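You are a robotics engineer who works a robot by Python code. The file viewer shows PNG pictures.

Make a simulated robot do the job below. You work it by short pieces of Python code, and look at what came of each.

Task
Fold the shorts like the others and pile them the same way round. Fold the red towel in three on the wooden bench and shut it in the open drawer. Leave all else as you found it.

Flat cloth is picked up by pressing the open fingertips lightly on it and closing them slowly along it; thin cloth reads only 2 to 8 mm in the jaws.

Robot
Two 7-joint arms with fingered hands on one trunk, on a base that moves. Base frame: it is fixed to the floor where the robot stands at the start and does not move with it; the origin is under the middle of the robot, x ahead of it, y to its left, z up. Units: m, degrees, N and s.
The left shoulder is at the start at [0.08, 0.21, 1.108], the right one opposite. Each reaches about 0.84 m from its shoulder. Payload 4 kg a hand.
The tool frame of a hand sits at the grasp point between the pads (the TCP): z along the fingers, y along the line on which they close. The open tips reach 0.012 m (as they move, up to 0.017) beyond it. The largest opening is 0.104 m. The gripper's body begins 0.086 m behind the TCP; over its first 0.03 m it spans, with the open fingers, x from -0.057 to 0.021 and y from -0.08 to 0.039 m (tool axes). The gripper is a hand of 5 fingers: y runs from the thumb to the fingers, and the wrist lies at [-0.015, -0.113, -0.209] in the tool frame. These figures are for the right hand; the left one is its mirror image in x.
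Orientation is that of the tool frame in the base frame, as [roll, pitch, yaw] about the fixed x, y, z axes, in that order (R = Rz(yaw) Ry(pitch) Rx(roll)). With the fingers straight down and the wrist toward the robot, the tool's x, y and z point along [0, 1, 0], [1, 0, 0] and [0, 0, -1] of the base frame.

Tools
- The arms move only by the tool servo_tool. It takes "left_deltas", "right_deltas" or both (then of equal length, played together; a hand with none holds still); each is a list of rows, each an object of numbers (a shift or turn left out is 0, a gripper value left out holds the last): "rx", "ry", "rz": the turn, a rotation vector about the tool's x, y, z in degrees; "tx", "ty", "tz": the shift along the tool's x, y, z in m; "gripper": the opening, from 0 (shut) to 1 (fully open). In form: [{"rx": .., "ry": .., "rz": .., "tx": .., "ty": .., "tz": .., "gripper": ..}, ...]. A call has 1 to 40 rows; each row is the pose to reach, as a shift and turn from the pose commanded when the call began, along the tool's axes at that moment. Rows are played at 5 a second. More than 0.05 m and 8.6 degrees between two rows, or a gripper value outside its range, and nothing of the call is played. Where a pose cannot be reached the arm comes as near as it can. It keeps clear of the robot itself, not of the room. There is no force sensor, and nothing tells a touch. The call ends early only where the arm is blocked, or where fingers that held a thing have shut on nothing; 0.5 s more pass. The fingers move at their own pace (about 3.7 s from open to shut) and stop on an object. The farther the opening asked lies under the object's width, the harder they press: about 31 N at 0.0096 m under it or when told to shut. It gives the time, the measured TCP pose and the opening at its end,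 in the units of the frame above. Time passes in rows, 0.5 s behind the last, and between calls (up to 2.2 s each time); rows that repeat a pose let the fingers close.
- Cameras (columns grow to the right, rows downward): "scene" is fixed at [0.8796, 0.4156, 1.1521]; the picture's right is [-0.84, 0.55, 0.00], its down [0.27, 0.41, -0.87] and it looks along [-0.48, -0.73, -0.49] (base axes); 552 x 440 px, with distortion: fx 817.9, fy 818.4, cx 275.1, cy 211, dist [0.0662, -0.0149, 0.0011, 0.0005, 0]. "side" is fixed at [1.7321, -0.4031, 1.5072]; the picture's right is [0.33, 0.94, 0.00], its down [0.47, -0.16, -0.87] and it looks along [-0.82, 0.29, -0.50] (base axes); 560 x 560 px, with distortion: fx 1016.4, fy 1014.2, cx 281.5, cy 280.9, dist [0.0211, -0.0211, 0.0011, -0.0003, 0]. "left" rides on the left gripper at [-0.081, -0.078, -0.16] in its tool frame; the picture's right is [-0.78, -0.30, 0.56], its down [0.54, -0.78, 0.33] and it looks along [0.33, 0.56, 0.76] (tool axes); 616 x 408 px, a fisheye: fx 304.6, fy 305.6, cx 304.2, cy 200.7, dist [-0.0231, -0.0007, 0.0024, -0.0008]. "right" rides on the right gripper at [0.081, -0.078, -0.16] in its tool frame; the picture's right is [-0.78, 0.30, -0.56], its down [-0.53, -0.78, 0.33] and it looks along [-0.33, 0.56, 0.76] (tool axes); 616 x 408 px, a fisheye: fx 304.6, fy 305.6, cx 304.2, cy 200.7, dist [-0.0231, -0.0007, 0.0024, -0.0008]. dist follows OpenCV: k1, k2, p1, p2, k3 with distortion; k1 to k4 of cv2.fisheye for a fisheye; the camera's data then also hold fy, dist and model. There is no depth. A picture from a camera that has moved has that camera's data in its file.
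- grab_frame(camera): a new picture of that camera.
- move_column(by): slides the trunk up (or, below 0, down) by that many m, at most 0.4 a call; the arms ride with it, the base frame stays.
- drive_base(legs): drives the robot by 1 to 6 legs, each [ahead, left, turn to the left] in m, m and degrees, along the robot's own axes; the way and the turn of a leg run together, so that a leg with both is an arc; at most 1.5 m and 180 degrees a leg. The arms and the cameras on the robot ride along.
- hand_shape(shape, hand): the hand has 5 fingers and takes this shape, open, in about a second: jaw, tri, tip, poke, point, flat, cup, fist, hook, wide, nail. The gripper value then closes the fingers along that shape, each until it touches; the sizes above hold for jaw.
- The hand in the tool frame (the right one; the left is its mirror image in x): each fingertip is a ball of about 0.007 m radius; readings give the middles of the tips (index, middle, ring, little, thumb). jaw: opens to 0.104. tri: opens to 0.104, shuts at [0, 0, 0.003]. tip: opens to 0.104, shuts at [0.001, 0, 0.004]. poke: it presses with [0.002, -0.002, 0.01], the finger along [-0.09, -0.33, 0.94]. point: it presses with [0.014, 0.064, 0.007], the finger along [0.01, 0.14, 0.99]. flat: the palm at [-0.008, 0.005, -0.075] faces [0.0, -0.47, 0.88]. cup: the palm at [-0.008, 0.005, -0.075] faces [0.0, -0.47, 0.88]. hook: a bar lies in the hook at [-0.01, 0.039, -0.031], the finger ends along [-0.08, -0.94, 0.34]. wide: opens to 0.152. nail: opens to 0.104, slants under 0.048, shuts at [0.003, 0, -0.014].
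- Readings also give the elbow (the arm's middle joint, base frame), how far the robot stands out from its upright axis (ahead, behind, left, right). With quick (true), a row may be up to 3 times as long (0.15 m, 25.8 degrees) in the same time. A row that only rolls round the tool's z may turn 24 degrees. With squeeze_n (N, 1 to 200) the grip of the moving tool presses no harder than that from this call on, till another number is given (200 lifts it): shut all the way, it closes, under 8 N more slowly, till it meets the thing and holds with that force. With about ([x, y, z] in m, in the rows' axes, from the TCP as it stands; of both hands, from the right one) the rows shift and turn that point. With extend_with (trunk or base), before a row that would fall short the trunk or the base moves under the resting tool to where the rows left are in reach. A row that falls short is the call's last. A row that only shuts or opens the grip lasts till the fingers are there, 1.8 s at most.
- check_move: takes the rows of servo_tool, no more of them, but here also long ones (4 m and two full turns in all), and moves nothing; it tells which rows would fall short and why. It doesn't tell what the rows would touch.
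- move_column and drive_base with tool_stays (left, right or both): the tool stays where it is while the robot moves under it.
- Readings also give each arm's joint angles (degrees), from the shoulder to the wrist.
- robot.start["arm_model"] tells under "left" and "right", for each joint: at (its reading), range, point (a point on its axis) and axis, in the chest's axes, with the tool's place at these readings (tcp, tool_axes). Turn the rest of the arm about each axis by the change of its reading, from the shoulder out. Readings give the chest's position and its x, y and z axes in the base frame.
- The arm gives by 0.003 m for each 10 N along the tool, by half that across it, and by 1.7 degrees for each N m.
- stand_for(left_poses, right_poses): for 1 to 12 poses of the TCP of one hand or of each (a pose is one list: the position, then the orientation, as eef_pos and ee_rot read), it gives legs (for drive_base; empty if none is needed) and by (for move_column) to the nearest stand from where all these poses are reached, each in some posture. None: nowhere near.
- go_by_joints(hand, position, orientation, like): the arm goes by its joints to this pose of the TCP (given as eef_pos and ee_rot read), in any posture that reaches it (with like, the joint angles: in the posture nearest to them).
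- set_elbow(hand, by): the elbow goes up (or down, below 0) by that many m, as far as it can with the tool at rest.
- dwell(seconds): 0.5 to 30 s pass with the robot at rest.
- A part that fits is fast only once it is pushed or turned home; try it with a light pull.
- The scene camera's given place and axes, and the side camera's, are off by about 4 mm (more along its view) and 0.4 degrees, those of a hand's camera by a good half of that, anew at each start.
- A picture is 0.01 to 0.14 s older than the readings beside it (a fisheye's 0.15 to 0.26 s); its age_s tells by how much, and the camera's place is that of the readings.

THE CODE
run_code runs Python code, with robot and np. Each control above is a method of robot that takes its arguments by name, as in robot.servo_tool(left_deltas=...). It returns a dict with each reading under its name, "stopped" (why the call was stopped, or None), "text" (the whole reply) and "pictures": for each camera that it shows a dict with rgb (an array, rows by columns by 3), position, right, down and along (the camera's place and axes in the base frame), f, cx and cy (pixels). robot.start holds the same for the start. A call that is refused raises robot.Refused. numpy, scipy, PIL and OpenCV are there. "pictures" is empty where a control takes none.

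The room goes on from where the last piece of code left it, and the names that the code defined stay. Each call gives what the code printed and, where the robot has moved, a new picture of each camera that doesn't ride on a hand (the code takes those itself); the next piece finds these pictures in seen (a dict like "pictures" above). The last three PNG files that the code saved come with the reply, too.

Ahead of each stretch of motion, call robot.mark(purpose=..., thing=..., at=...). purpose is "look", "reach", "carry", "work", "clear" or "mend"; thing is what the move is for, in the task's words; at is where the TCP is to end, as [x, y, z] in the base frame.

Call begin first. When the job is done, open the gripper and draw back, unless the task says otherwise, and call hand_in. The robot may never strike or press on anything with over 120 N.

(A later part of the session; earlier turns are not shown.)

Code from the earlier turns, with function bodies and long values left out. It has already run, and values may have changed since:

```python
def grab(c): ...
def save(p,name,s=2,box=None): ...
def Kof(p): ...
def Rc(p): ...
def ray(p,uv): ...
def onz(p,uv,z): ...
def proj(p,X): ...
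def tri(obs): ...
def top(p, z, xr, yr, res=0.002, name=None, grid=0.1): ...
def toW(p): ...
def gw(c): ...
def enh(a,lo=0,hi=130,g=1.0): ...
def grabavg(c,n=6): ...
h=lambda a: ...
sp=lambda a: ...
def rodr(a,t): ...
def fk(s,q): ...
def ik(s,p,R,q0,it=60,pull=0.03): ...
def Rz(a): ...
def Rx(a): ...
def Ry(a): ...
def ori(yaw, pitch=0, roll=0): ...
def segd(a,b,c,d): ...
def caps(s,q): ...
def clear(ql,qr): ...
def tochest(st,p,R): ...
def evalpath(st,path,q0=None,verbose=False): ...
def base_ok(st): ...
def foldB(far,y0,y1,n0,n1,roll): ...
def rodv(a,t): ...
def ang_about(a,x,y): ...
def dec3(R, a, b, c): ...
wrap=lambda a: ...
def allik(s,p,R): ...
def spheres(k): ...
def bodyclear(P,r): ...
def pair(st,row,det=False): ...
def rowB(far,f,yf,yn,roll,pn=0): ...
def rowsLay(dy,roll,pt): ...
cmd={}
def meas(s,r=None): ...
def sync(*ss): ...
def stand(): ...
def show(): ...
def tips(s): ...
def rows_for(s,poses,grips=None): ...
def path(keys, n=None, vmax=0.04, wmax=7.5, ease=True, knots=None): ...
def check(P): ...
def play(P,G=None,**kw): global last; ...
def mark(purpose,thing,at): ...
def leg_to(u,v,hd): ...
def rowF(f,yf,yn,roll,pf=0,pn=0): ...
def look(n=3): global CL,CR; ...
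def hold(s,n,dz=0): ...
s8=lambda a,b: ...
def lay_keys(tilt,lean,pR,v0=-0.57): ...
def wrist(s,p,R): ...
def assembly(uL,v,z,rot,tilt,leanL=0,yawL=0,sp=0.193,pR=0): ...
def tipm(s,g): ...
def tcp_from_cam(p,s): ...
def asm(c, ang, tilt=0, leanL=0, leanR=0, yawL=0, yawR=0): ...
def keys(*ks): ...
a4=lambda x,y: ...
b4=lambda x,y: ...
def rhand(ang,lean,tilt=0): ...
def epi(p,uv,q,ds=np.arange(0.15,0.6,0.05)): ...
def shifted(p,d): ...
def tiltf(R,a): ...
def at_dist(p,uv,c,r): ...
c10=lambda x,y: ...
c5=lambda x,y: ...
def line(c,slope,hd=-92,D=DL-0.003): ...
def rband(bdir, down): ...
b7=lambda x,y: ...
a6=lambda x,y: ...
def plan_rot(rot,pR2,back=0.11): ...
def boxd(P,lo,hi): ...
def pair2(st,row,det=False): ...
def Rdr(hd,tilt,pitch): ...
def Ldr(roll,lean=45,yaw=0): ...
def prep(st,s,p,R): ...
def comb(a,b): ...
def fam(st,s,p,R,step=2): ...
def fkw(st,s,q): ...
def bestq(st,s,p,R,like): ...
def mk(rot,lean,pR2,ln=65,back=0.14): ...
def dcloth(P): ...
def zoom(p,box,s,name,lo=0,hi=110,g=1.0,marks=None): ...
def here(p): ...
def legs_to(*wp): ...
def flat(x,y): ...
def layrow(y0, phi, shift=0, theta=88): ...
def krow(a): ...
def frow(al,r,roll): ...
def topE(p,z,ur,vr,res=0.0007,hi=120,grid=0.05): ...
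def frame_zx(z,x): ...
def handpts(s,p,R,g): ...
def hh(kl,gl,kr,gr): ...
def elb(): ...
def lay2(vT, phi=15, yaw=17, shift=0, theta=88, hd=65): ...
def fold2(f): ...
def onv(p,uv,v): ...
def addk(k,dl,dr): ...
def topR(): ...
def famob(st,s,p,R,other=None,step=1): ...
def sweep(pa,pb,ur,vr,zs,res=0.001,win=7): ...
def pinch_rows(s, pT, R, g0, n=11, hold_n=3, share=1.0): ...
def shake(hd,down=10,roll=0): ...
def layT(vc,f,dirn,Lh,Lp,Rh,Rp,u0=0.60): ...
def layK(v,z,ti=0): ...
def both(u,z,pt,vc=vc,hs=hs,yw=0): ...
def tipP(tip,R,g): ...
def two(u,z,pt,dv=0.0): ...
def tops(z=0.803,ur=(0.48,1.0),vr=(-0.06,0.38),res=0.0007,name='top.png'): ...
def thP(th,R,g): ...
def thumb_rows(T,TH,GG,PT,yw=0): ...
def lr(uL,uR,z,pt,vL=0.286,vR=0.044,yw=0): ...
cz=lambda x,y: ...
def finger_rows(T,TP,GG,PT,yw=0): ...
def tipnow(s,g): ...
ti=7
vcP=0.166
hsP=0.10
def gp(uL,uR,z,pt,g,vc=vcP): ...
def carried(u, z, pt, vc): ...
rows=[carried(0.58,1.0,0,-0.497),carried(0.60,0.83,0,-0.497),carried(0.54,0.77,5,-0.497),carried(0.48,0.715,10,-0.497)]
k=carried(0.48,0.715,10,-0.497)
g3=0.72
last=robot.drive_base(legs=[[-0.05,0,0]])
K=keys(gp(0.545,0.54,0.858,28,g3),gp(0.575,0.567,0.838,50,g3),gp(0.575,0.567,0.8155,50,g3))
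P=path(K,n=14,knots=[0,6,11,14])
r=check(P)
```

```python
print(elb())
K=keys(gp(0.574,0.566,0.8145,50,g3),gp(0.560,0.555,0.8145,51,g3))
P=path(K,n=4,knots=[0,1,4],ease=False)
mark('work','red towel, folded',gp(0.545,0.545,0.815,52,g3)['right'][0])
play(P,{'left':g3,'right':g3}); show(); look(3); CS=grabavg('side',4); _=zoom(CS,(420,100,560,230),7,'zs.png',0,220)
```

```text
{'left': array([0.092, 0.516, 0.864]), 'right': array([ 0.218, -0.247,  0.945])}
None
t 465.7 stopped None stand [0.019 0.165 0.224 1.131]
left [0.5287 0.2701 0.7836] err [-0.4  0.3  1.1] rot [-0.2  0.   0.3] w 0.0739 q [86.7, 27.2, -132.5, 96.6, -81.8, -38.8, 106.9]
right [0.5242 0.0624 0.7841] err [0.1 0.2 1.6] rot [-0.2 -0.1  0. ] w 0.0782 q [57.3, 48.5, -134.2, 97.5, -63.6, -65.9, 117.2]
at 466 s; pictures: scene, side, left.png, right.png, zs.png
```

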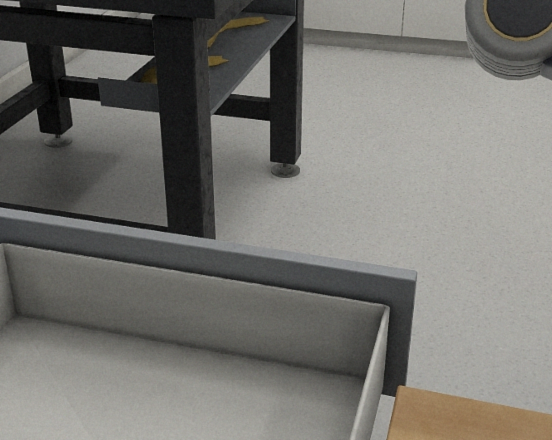

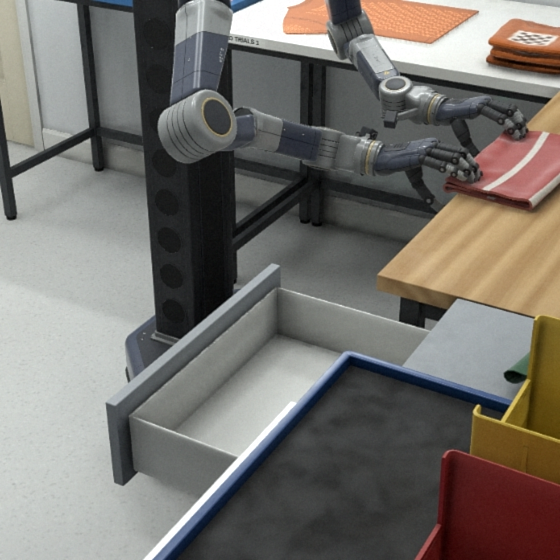

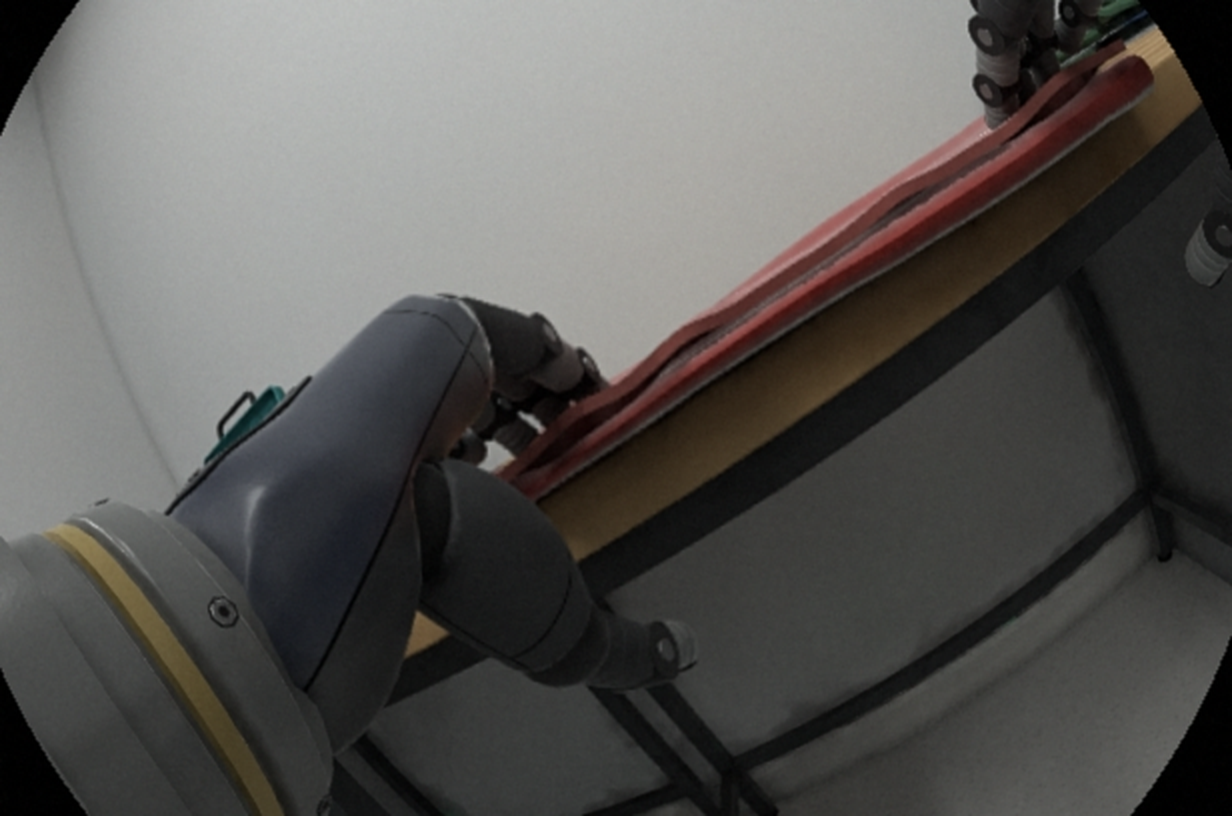

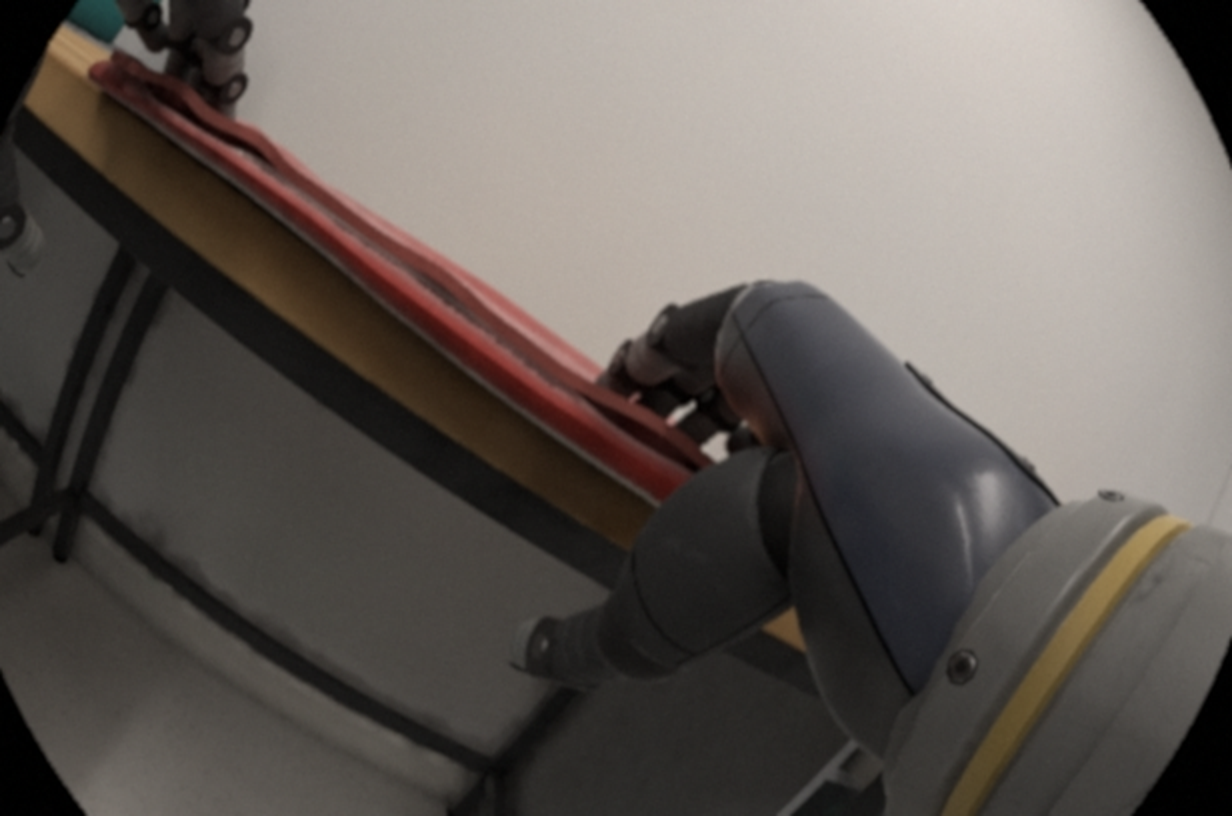

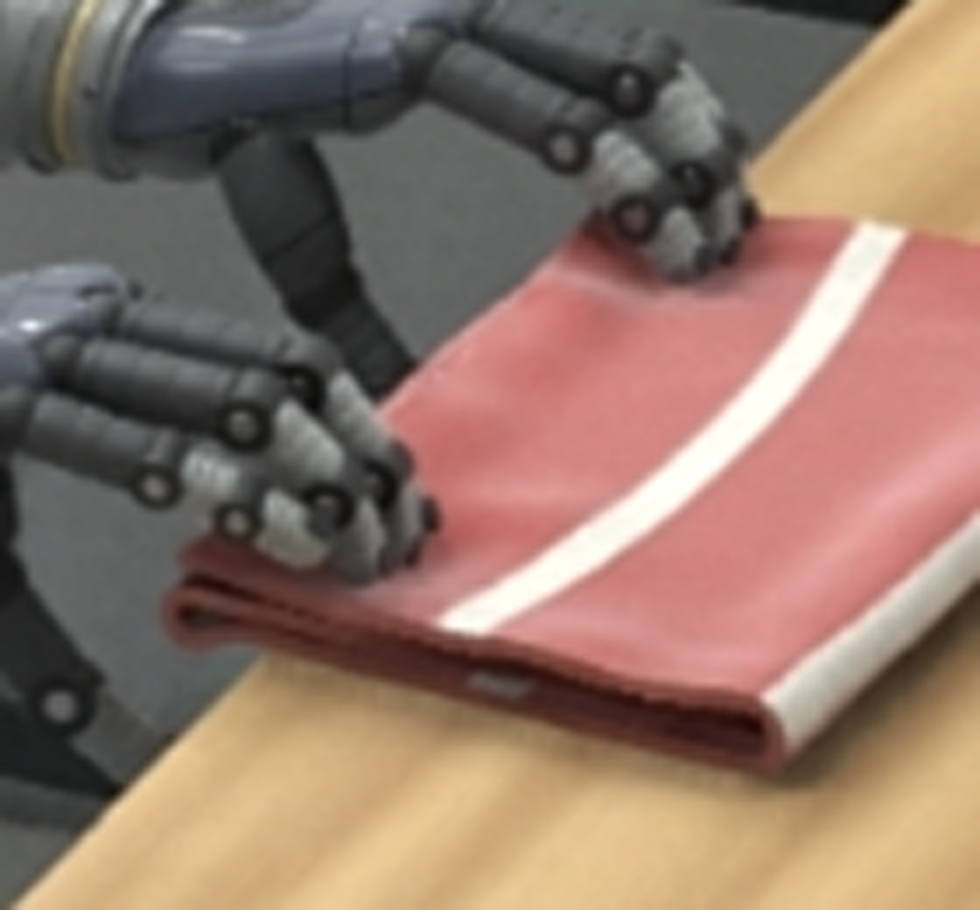

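```python
P=path(keys(gp(0.543,0.543,0.8145,52,g3),gp(0.546,0.546,0.8255,52,g3)),n=7,knots=[0,4,7],ease=False)
mark('work','red towel, folded',P['right'][-1][0])
play(P,{'left':g3,'right':g3}); show(); look(3); CS=grabavg('side',4); _=zoom(CS,(420,100,560,230),7,'zs.png',0,220)
```

```text
t 467.6 stopped None stand [0.019 0.164 0.224 1.132]
left [0.5152 0.2696 0.7925] err [-0.5 -0.1 -0.4] rot [0.1 0.1 0.1] w 0.0733 q [84.5, 31.2, -135.5, 99.4, -80.2, -44.4, 107.6]
right [0.5158 0.0626 0.793 ] err [0.1 0.3 0.1] rot [-0.1 -0.  -0.1] w 0.0769 q [58.5, 48.6, -135.7, 99.5, -64.8, -67.5, 116.5]
at 468 s; pictures: scene, side, left.png, right.png, zs.png
```

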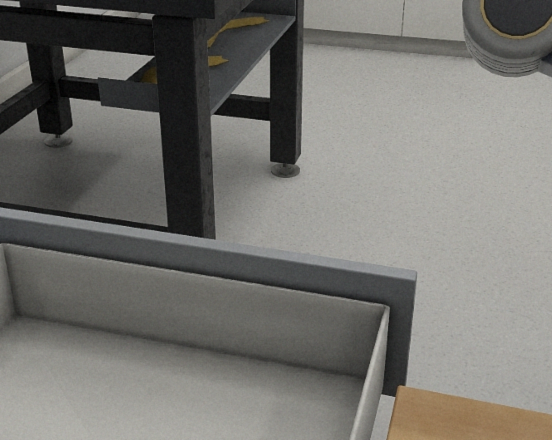

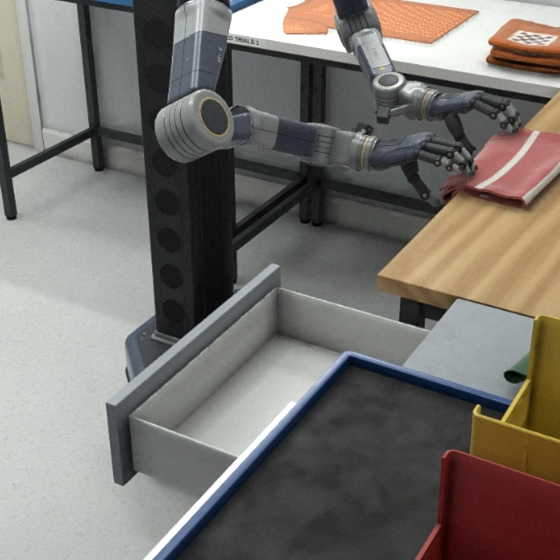

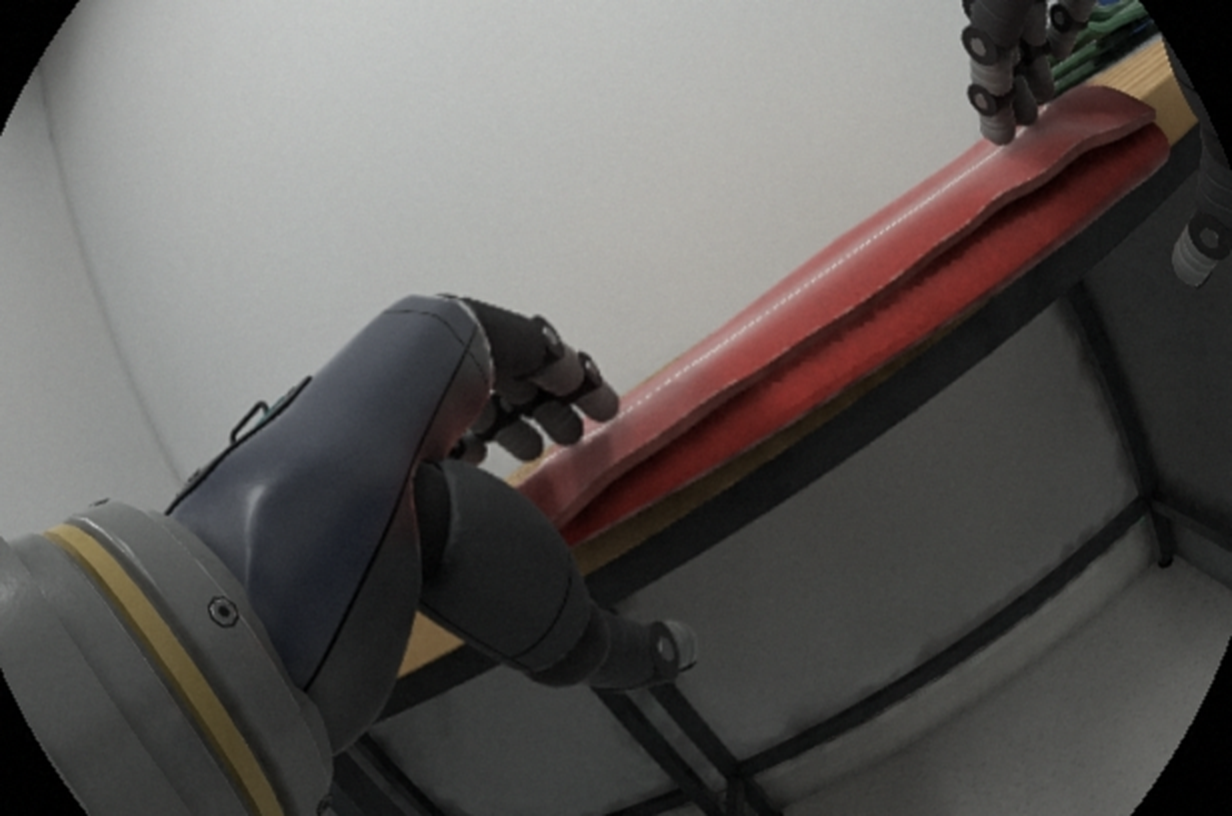

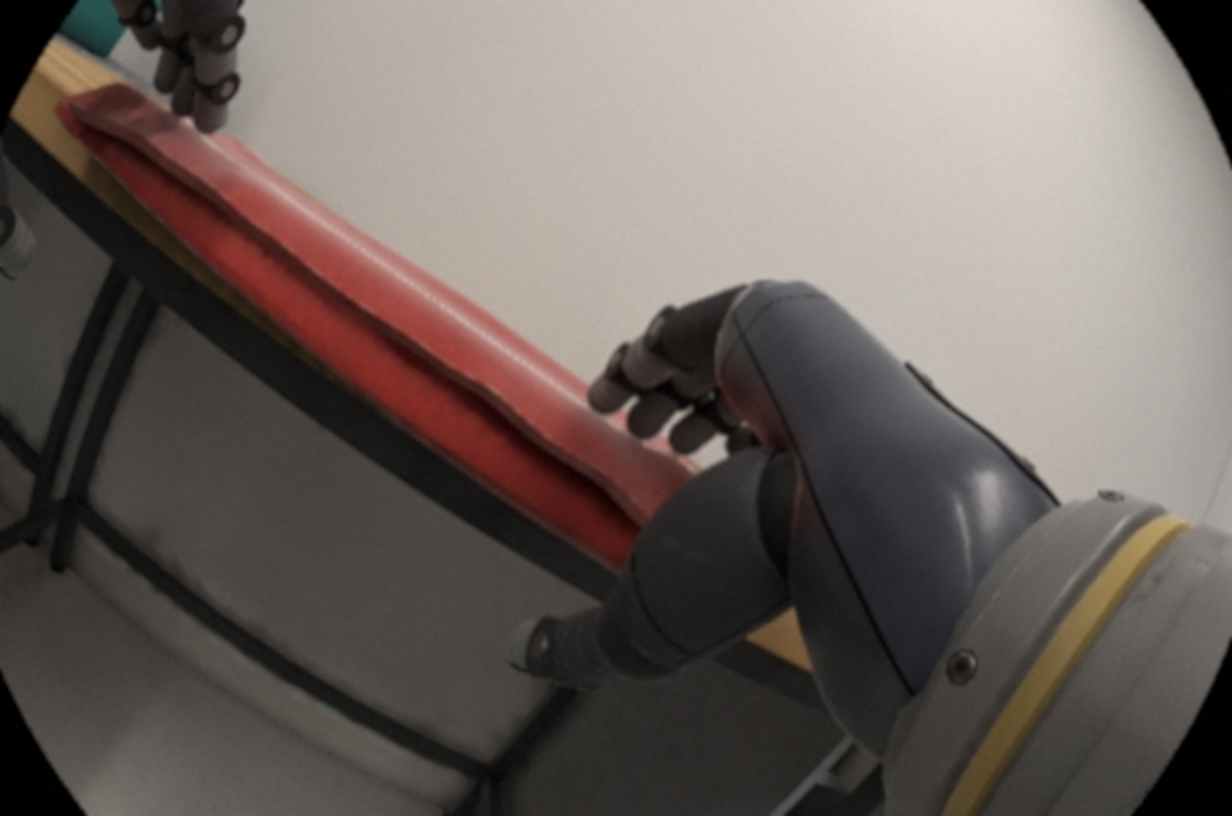

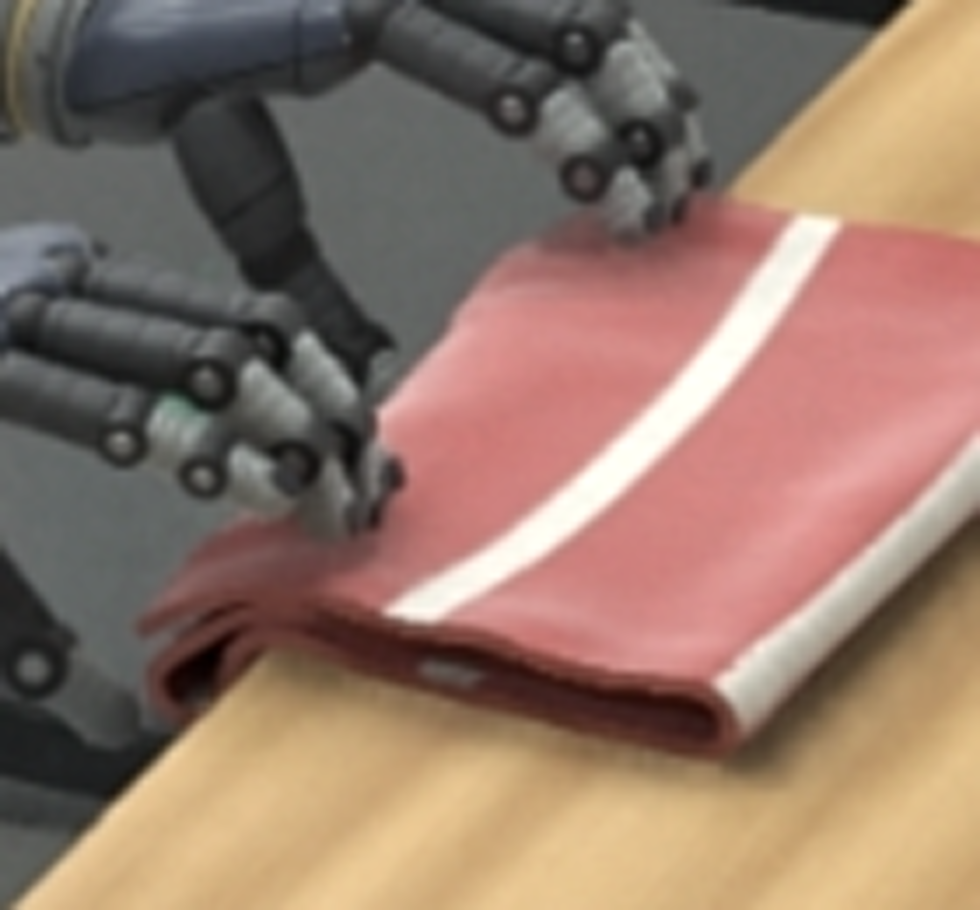

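```python
for nm,px in (('E1 tip',(145,690)),('E1 bottom',(178,722)),('top end',(138,628)),('thumb',(120,720))):
    print(nm,(onv(CS,np.array([cz(*px)]),0.027 if nm!='thumb' else 0.059)+[0.006,0,-0.007]).round(4))
P={};G_={}
for s,sg in (('left',1),('right',-1)):
    p,R=cmd[s]; th=p+R@np.array([0,-0.008-0.052*g3,0.003]); v_=vcP+sg*(hsP+0.001); print(th.round(4))
    rows_,gs=thumb_rows([0,5,11,16,19],[th,(0.526,v_,0.756),(0.529,v_,0.781),(0.530,v_,0.802),(0.530,v_,0.807)],[g3,g3,0.41,0.15,0.0],[52,53,54,54,54],-sg*ti)
    P[s]=rows_+[rows_[-1]]*4; G_[s]=gs+[0]*4
print([ (p+R@[0,0.007+0.052*g,0.004]).round(3).tolist() for (p,R),g in zip(P['right'],G_['right'])][::3])
r=check(P)
if 'every row' in r['text']:
    mark('reach','red towel, folded',P['right'][-1][0])
    play(P,G_); show(); print(last['left_fingertips'],last['right_fingertips']); look(3); CS=grabavg('side',4); _=zoom(CS,(420,100,560,230),7,'zs.png',0,220)
```

```text
E1 tip [0.514 0.027 0.781]
E1 bottom [0.523 0.027 0.775]
top end [0.511 0.027 0.796]
thumb [0.496 0.059 0.756]
[0.4903 0.2728 0.7553]
[0.4903 0.0592 0.7553]
[[0.556, 0.068, 0.826], [0.578, 0.071, 0.827], [0.575, 0.071, 0.824], [0.566, 0.07, 0.827], [0.558, 0.068, 0.828], [0.549, 0.067, 0.826], [0.54, 0.066, 0.819], [0.54, 0.066, 0.819]]
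every row is in reach
left fingertips at the last pose, as now bent (base frame): [[0.255, 0.562, 0.849], [0.246, 0.576, 0.849], [0.235, 0.587, 0.852], [0.217, 0.595, 0.862], [0.208, 0.537, 0.777]]
right fingertips at the last pose, as now bent (base frame): [[0.375, 0.424, 0.848], [0.387, 0.412, 0.849], [0.398, 0.399, 0.852], [0.402, 0.381, 0.861], [0.343, 0.38, 0.776]]
t 472.9 stopped None stand [0.019 0.164 0.22  1.131]
left [0.5319 0.2666 0.8153] err [-0.3 -0.1  0.1] rot [-0.1  0.1  0.1] w 0.005 q [82.6, 29.3, -129.9, 100.1, -79.5, -41.5, 104.8]
right [0.532  0.0651 0.816 ] err [-0.3 -0.2  0.8] rot [-0.1 -0.3 -0.1] w 0.0023 q [56.6, 49.8, -131.8, 100.2, -63.9, -66.7, 115.4]
[[-0.008, 0.01, 0.004], [0.0114, 0.0108, 0.0033], [0.028, 0.0058, 0.0008], [0.0428, 0.0074, -0.0124], [-0.0024, -0.0071, 0.0016]] [[0.0077, 0.0097, 0.0051], [-0.0112, 0.0101, 0.004], [-0.0274, 0.0039, 0.0011], [-0.043, 0.0044, -0.0124], [0.0018, -0.0093, 0.003]]
at 473 s; pictures: scene, side, left.png, right.png, zs.png
```

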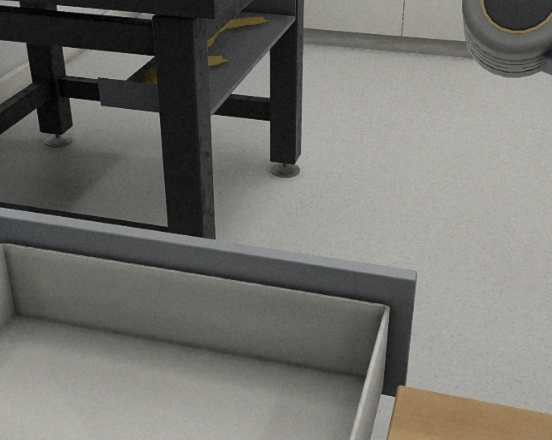

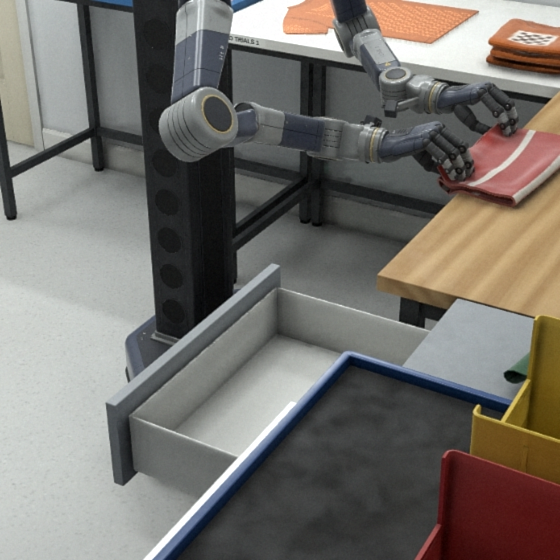

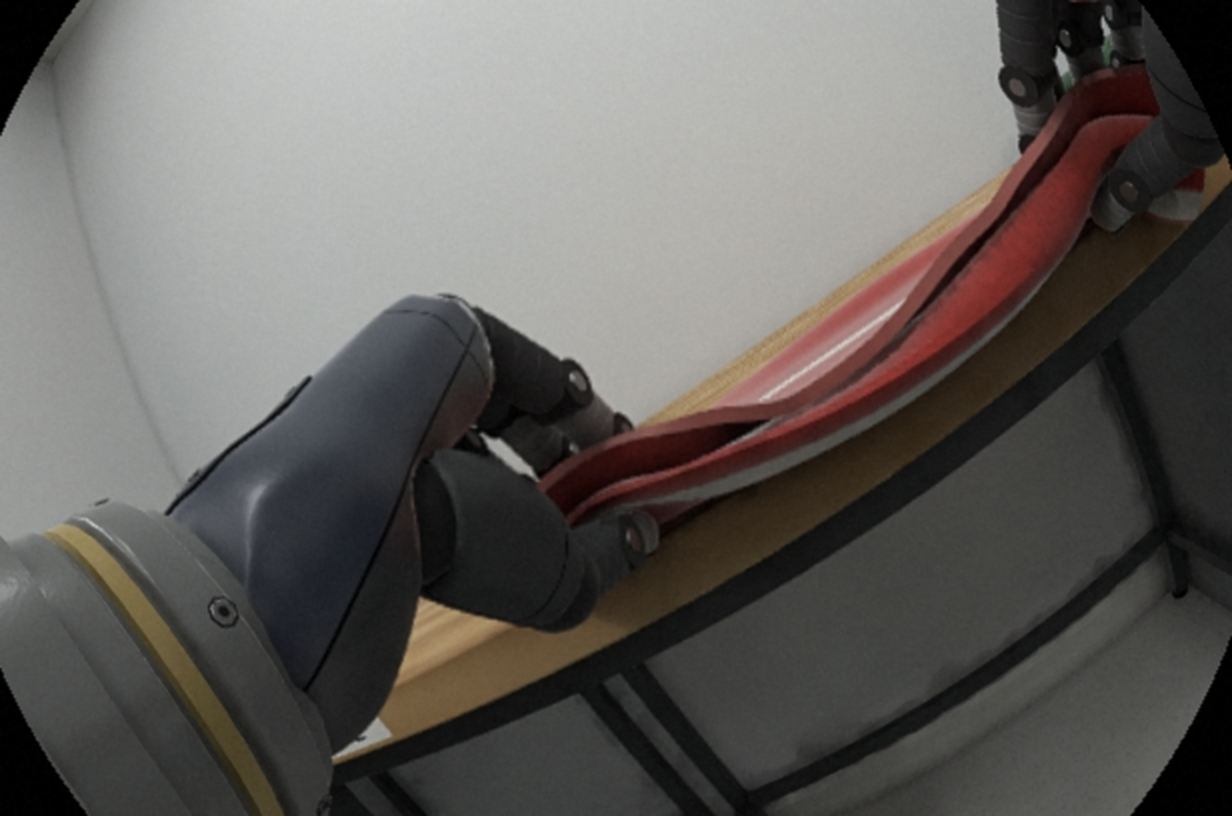

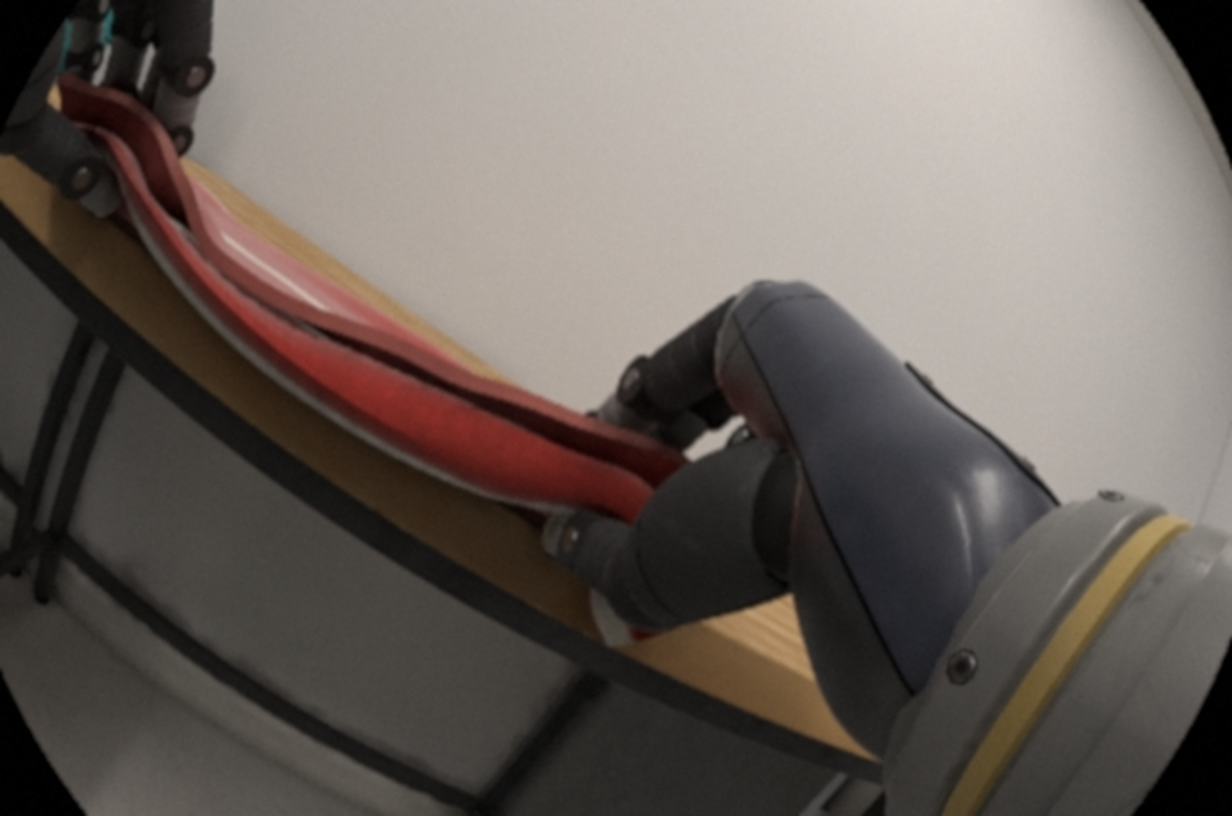

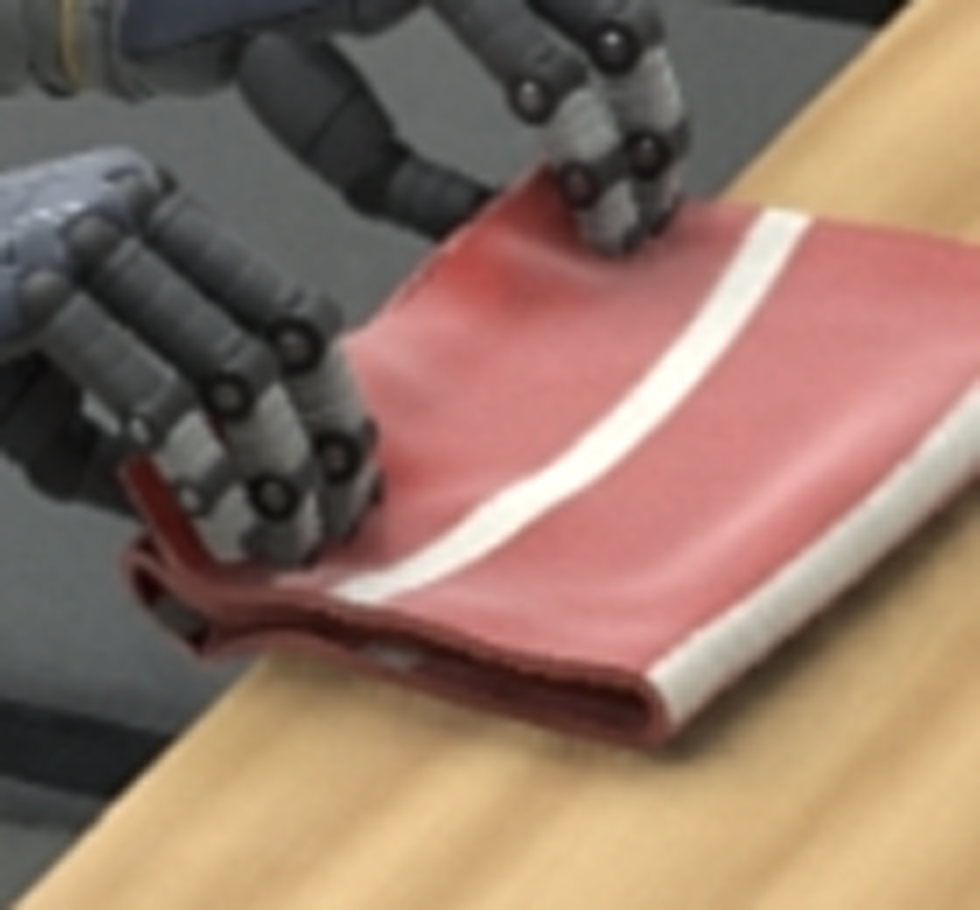

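```python
Rg={s:cmd[s][1] for s in cmd}; hsG=(cmd['left'][0][1]-cmd['right'][0][1])/2; print(hsG)
def carried(u,z,pt,vc,hs=None):
    return {s:(np.array([u,vc+sg*(hs or hsG-0.001),z]),Ry(54-pt)@Rg[s]) for s,sg in (('left',1),('right',-1))}
K=keys(carried(0.545,0.86,38,vcP),carried(0.585,0.92,18,vcP),carried(0.595,0.975,3,vcP))
P=path(K,vmax=0.016,wmax=5); r=check(P); print(len(P['left']))
if 'every row' in r['text']:
    mark('carry','red towel, folded',[0.48,-0.597,0.715])
    play(P,{'left':0,'right':0}); show(); print(last['left_fingertips'],last['right_fingertips']); look(3); CS=grabavg('side',4); _=zoom(CS,(420,40,560,230),5,'zs.png',0,220)
```

```text
0.10072271908764334
every row is in reach
left fingertips at the last pose, as now bent (base frame): [[0.29, 0.59, 0.973], [0.278, 0.606, 0.971], [0.264, 0.616, 0.972], [0.254, 0.63, 0.983], [0.271, 0.585, 0.973]]
right fingertips at the last pose, as now bent (base frame): [[0.408, 0.452, 0.972], [0.421, 0.44, 0.971], [0.429, 0.423, 0.972], [0.44, 0.412, 0.983], [0.398, 0.434, 0.972]]
14
t 476.1 stopped None stand [0.019 0.164 0.224 1.131]
left [0.5947 0.2661 0.9752] err [-0.3  0.4  0.2] rot [-0.1 -0.2  0. ] w 0.0017 q [29.0, 70.4, -59.6, 93.9, 43.0, -87.9, 44.7]
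right [0.5947 0.0671 0.9751] err [-0.3  0.8  0.1] rot [-0.   0.   0.2] w 0.0 q [36.9, 91.6, -82.0, 94.1, 61.9, -70.3, 58.2]
[[-0.0067, 0.0099, 0.0035], [0.0105, 0.0088, 0.003], [0.0282, 0.0026, 0.0], [0.0433, 0.0053, -0.0127], [-0.001, -0.0088, 0.0026]] [[0.0056, 0.007, 0.0041], [-0.0098, 0.0083, 0.0034], [-0.0282, 0.0005, 0.0006], [-0.0414, 0.0024, -0.0125], [0.001, -0.0118, 0.0027]]
at 477 s; pictures: scene, side, left.png, right.png, zs.png
```

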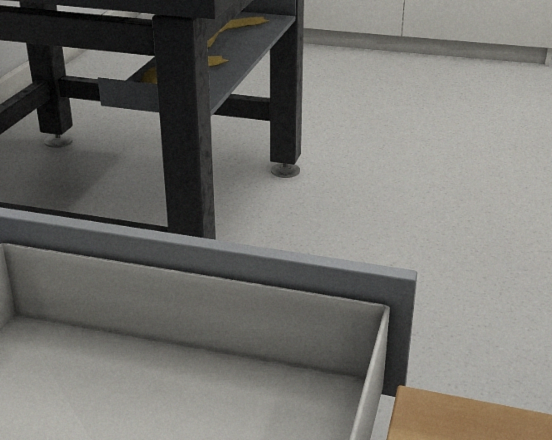

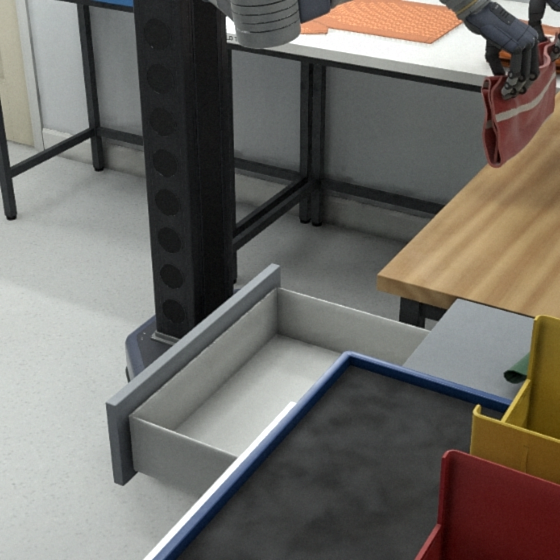

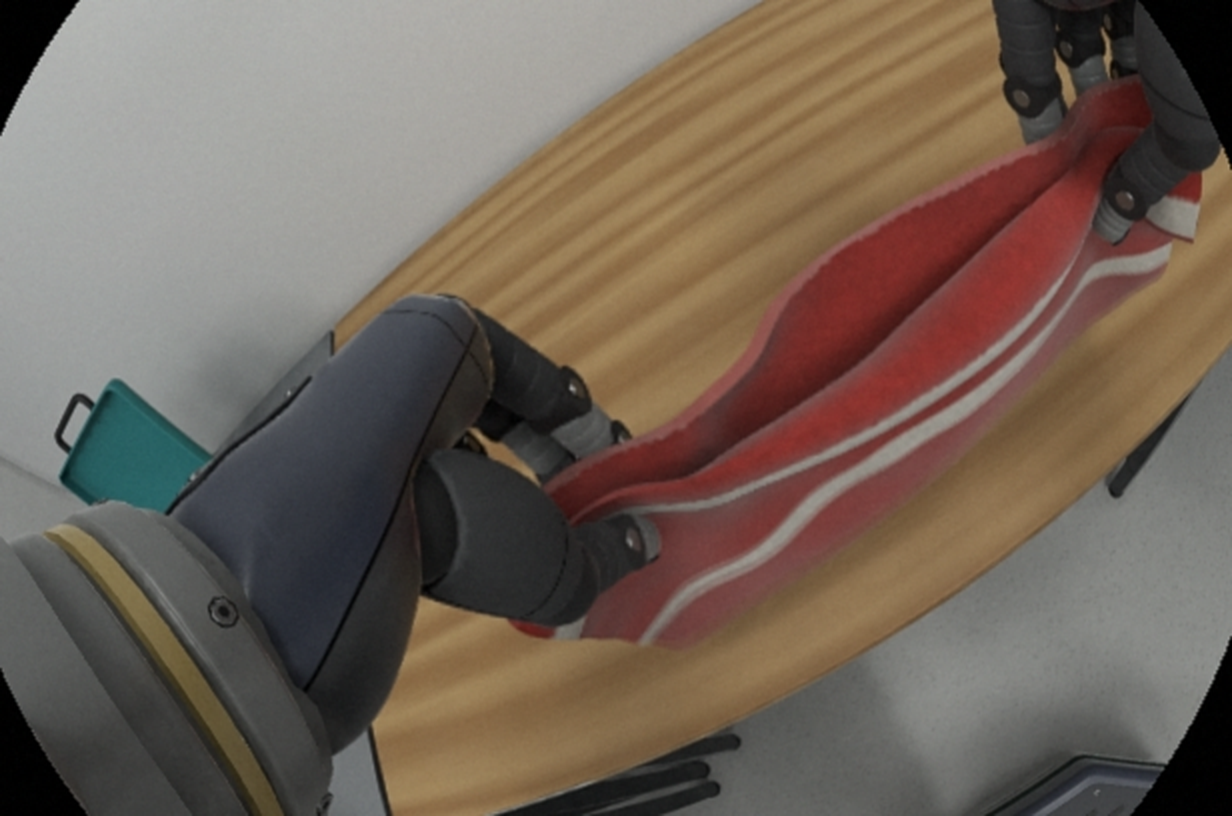

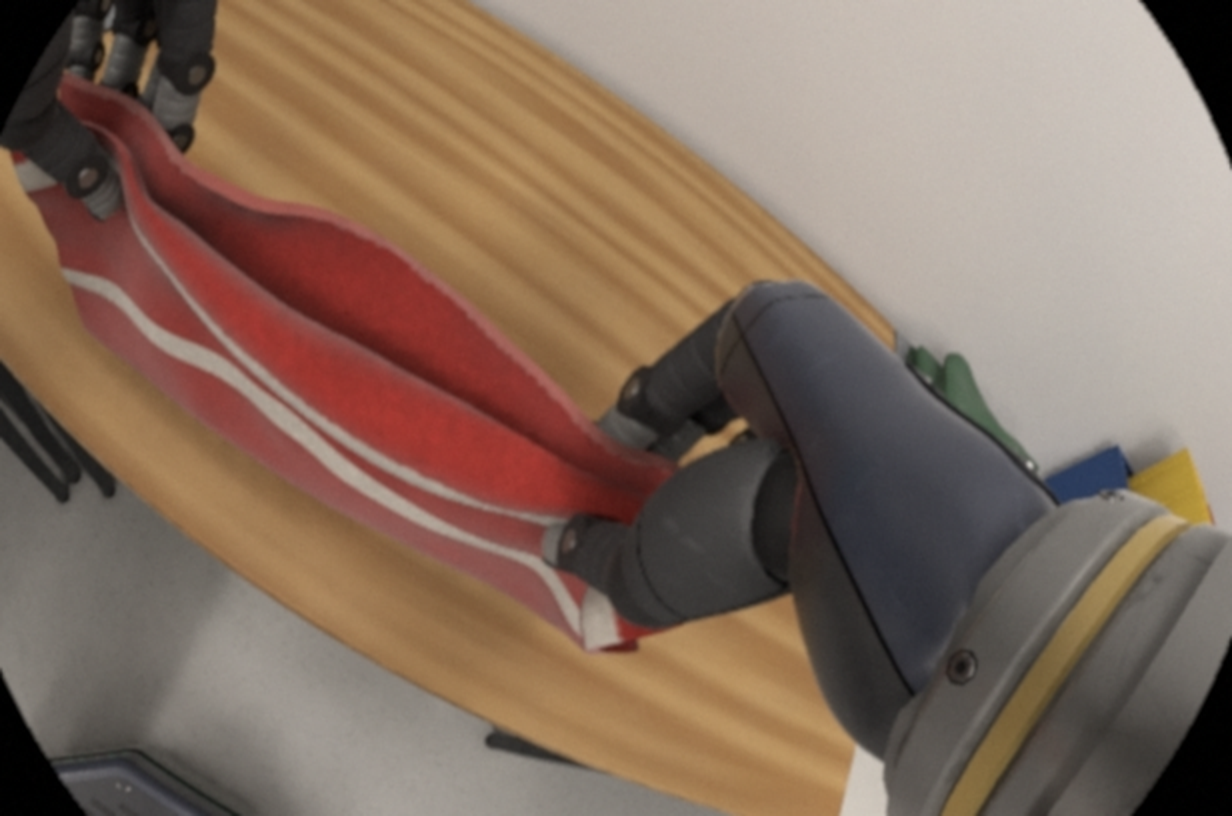

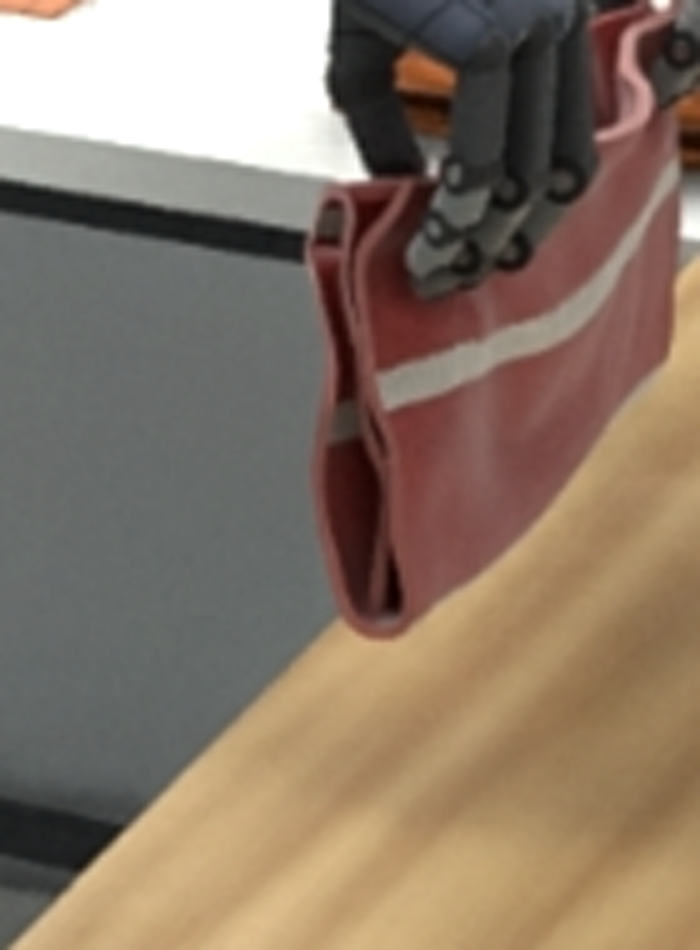

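```python
mark('carry','red towel, folded',[0.595,-0.597,0.975])
last=robot.drive_base(legs=legs_to((0.019,-0.499,0.0))); sync(); show(); print(last['left_fingertips'],last['right_fingertips'])
look(3); tops(0.758,(0.3,0.75),(-0.75,-0.25),res=0.0008)
```

```text
t 481.3 stopped None stand [ 0.019 -0.493 -0.207  1.131]
left [ 0.594  -0.4018  0.9756] err [0. 0. 0.] rot [0. 0. 0.] w 0.0017 q [28.8, 70.5, -59.4, 93.7, 43.3, -88.1, 44.6]
right [ 0.593  -0.6006  0.9756] err [0. 0. 0.] rot [0. 0. 0.] w 0.0 q [37.0, 91.6, -81.9, 94.1, 61.8, -70.2, 58.3]
[[-0.0067, 0.0099, 0.0035], [0.0105, 0.0088, 0.003], [0.0282, 0.0026, 0.0], [0.0433, 0.0053, -0.0127], [-0.001, -0.0088, 0.0026]] [[0.0056, 0.007, 0.0041], [-0.0098, 0.0083, 0.0034], [-0.0282, 0.0005, 0.0006], [-0.0414, 0.0024, -0.0125], [0.001, -0.0118, 0.0027]]
at 482 s; pictures: scene, side, left.png, right.png, top.png
```

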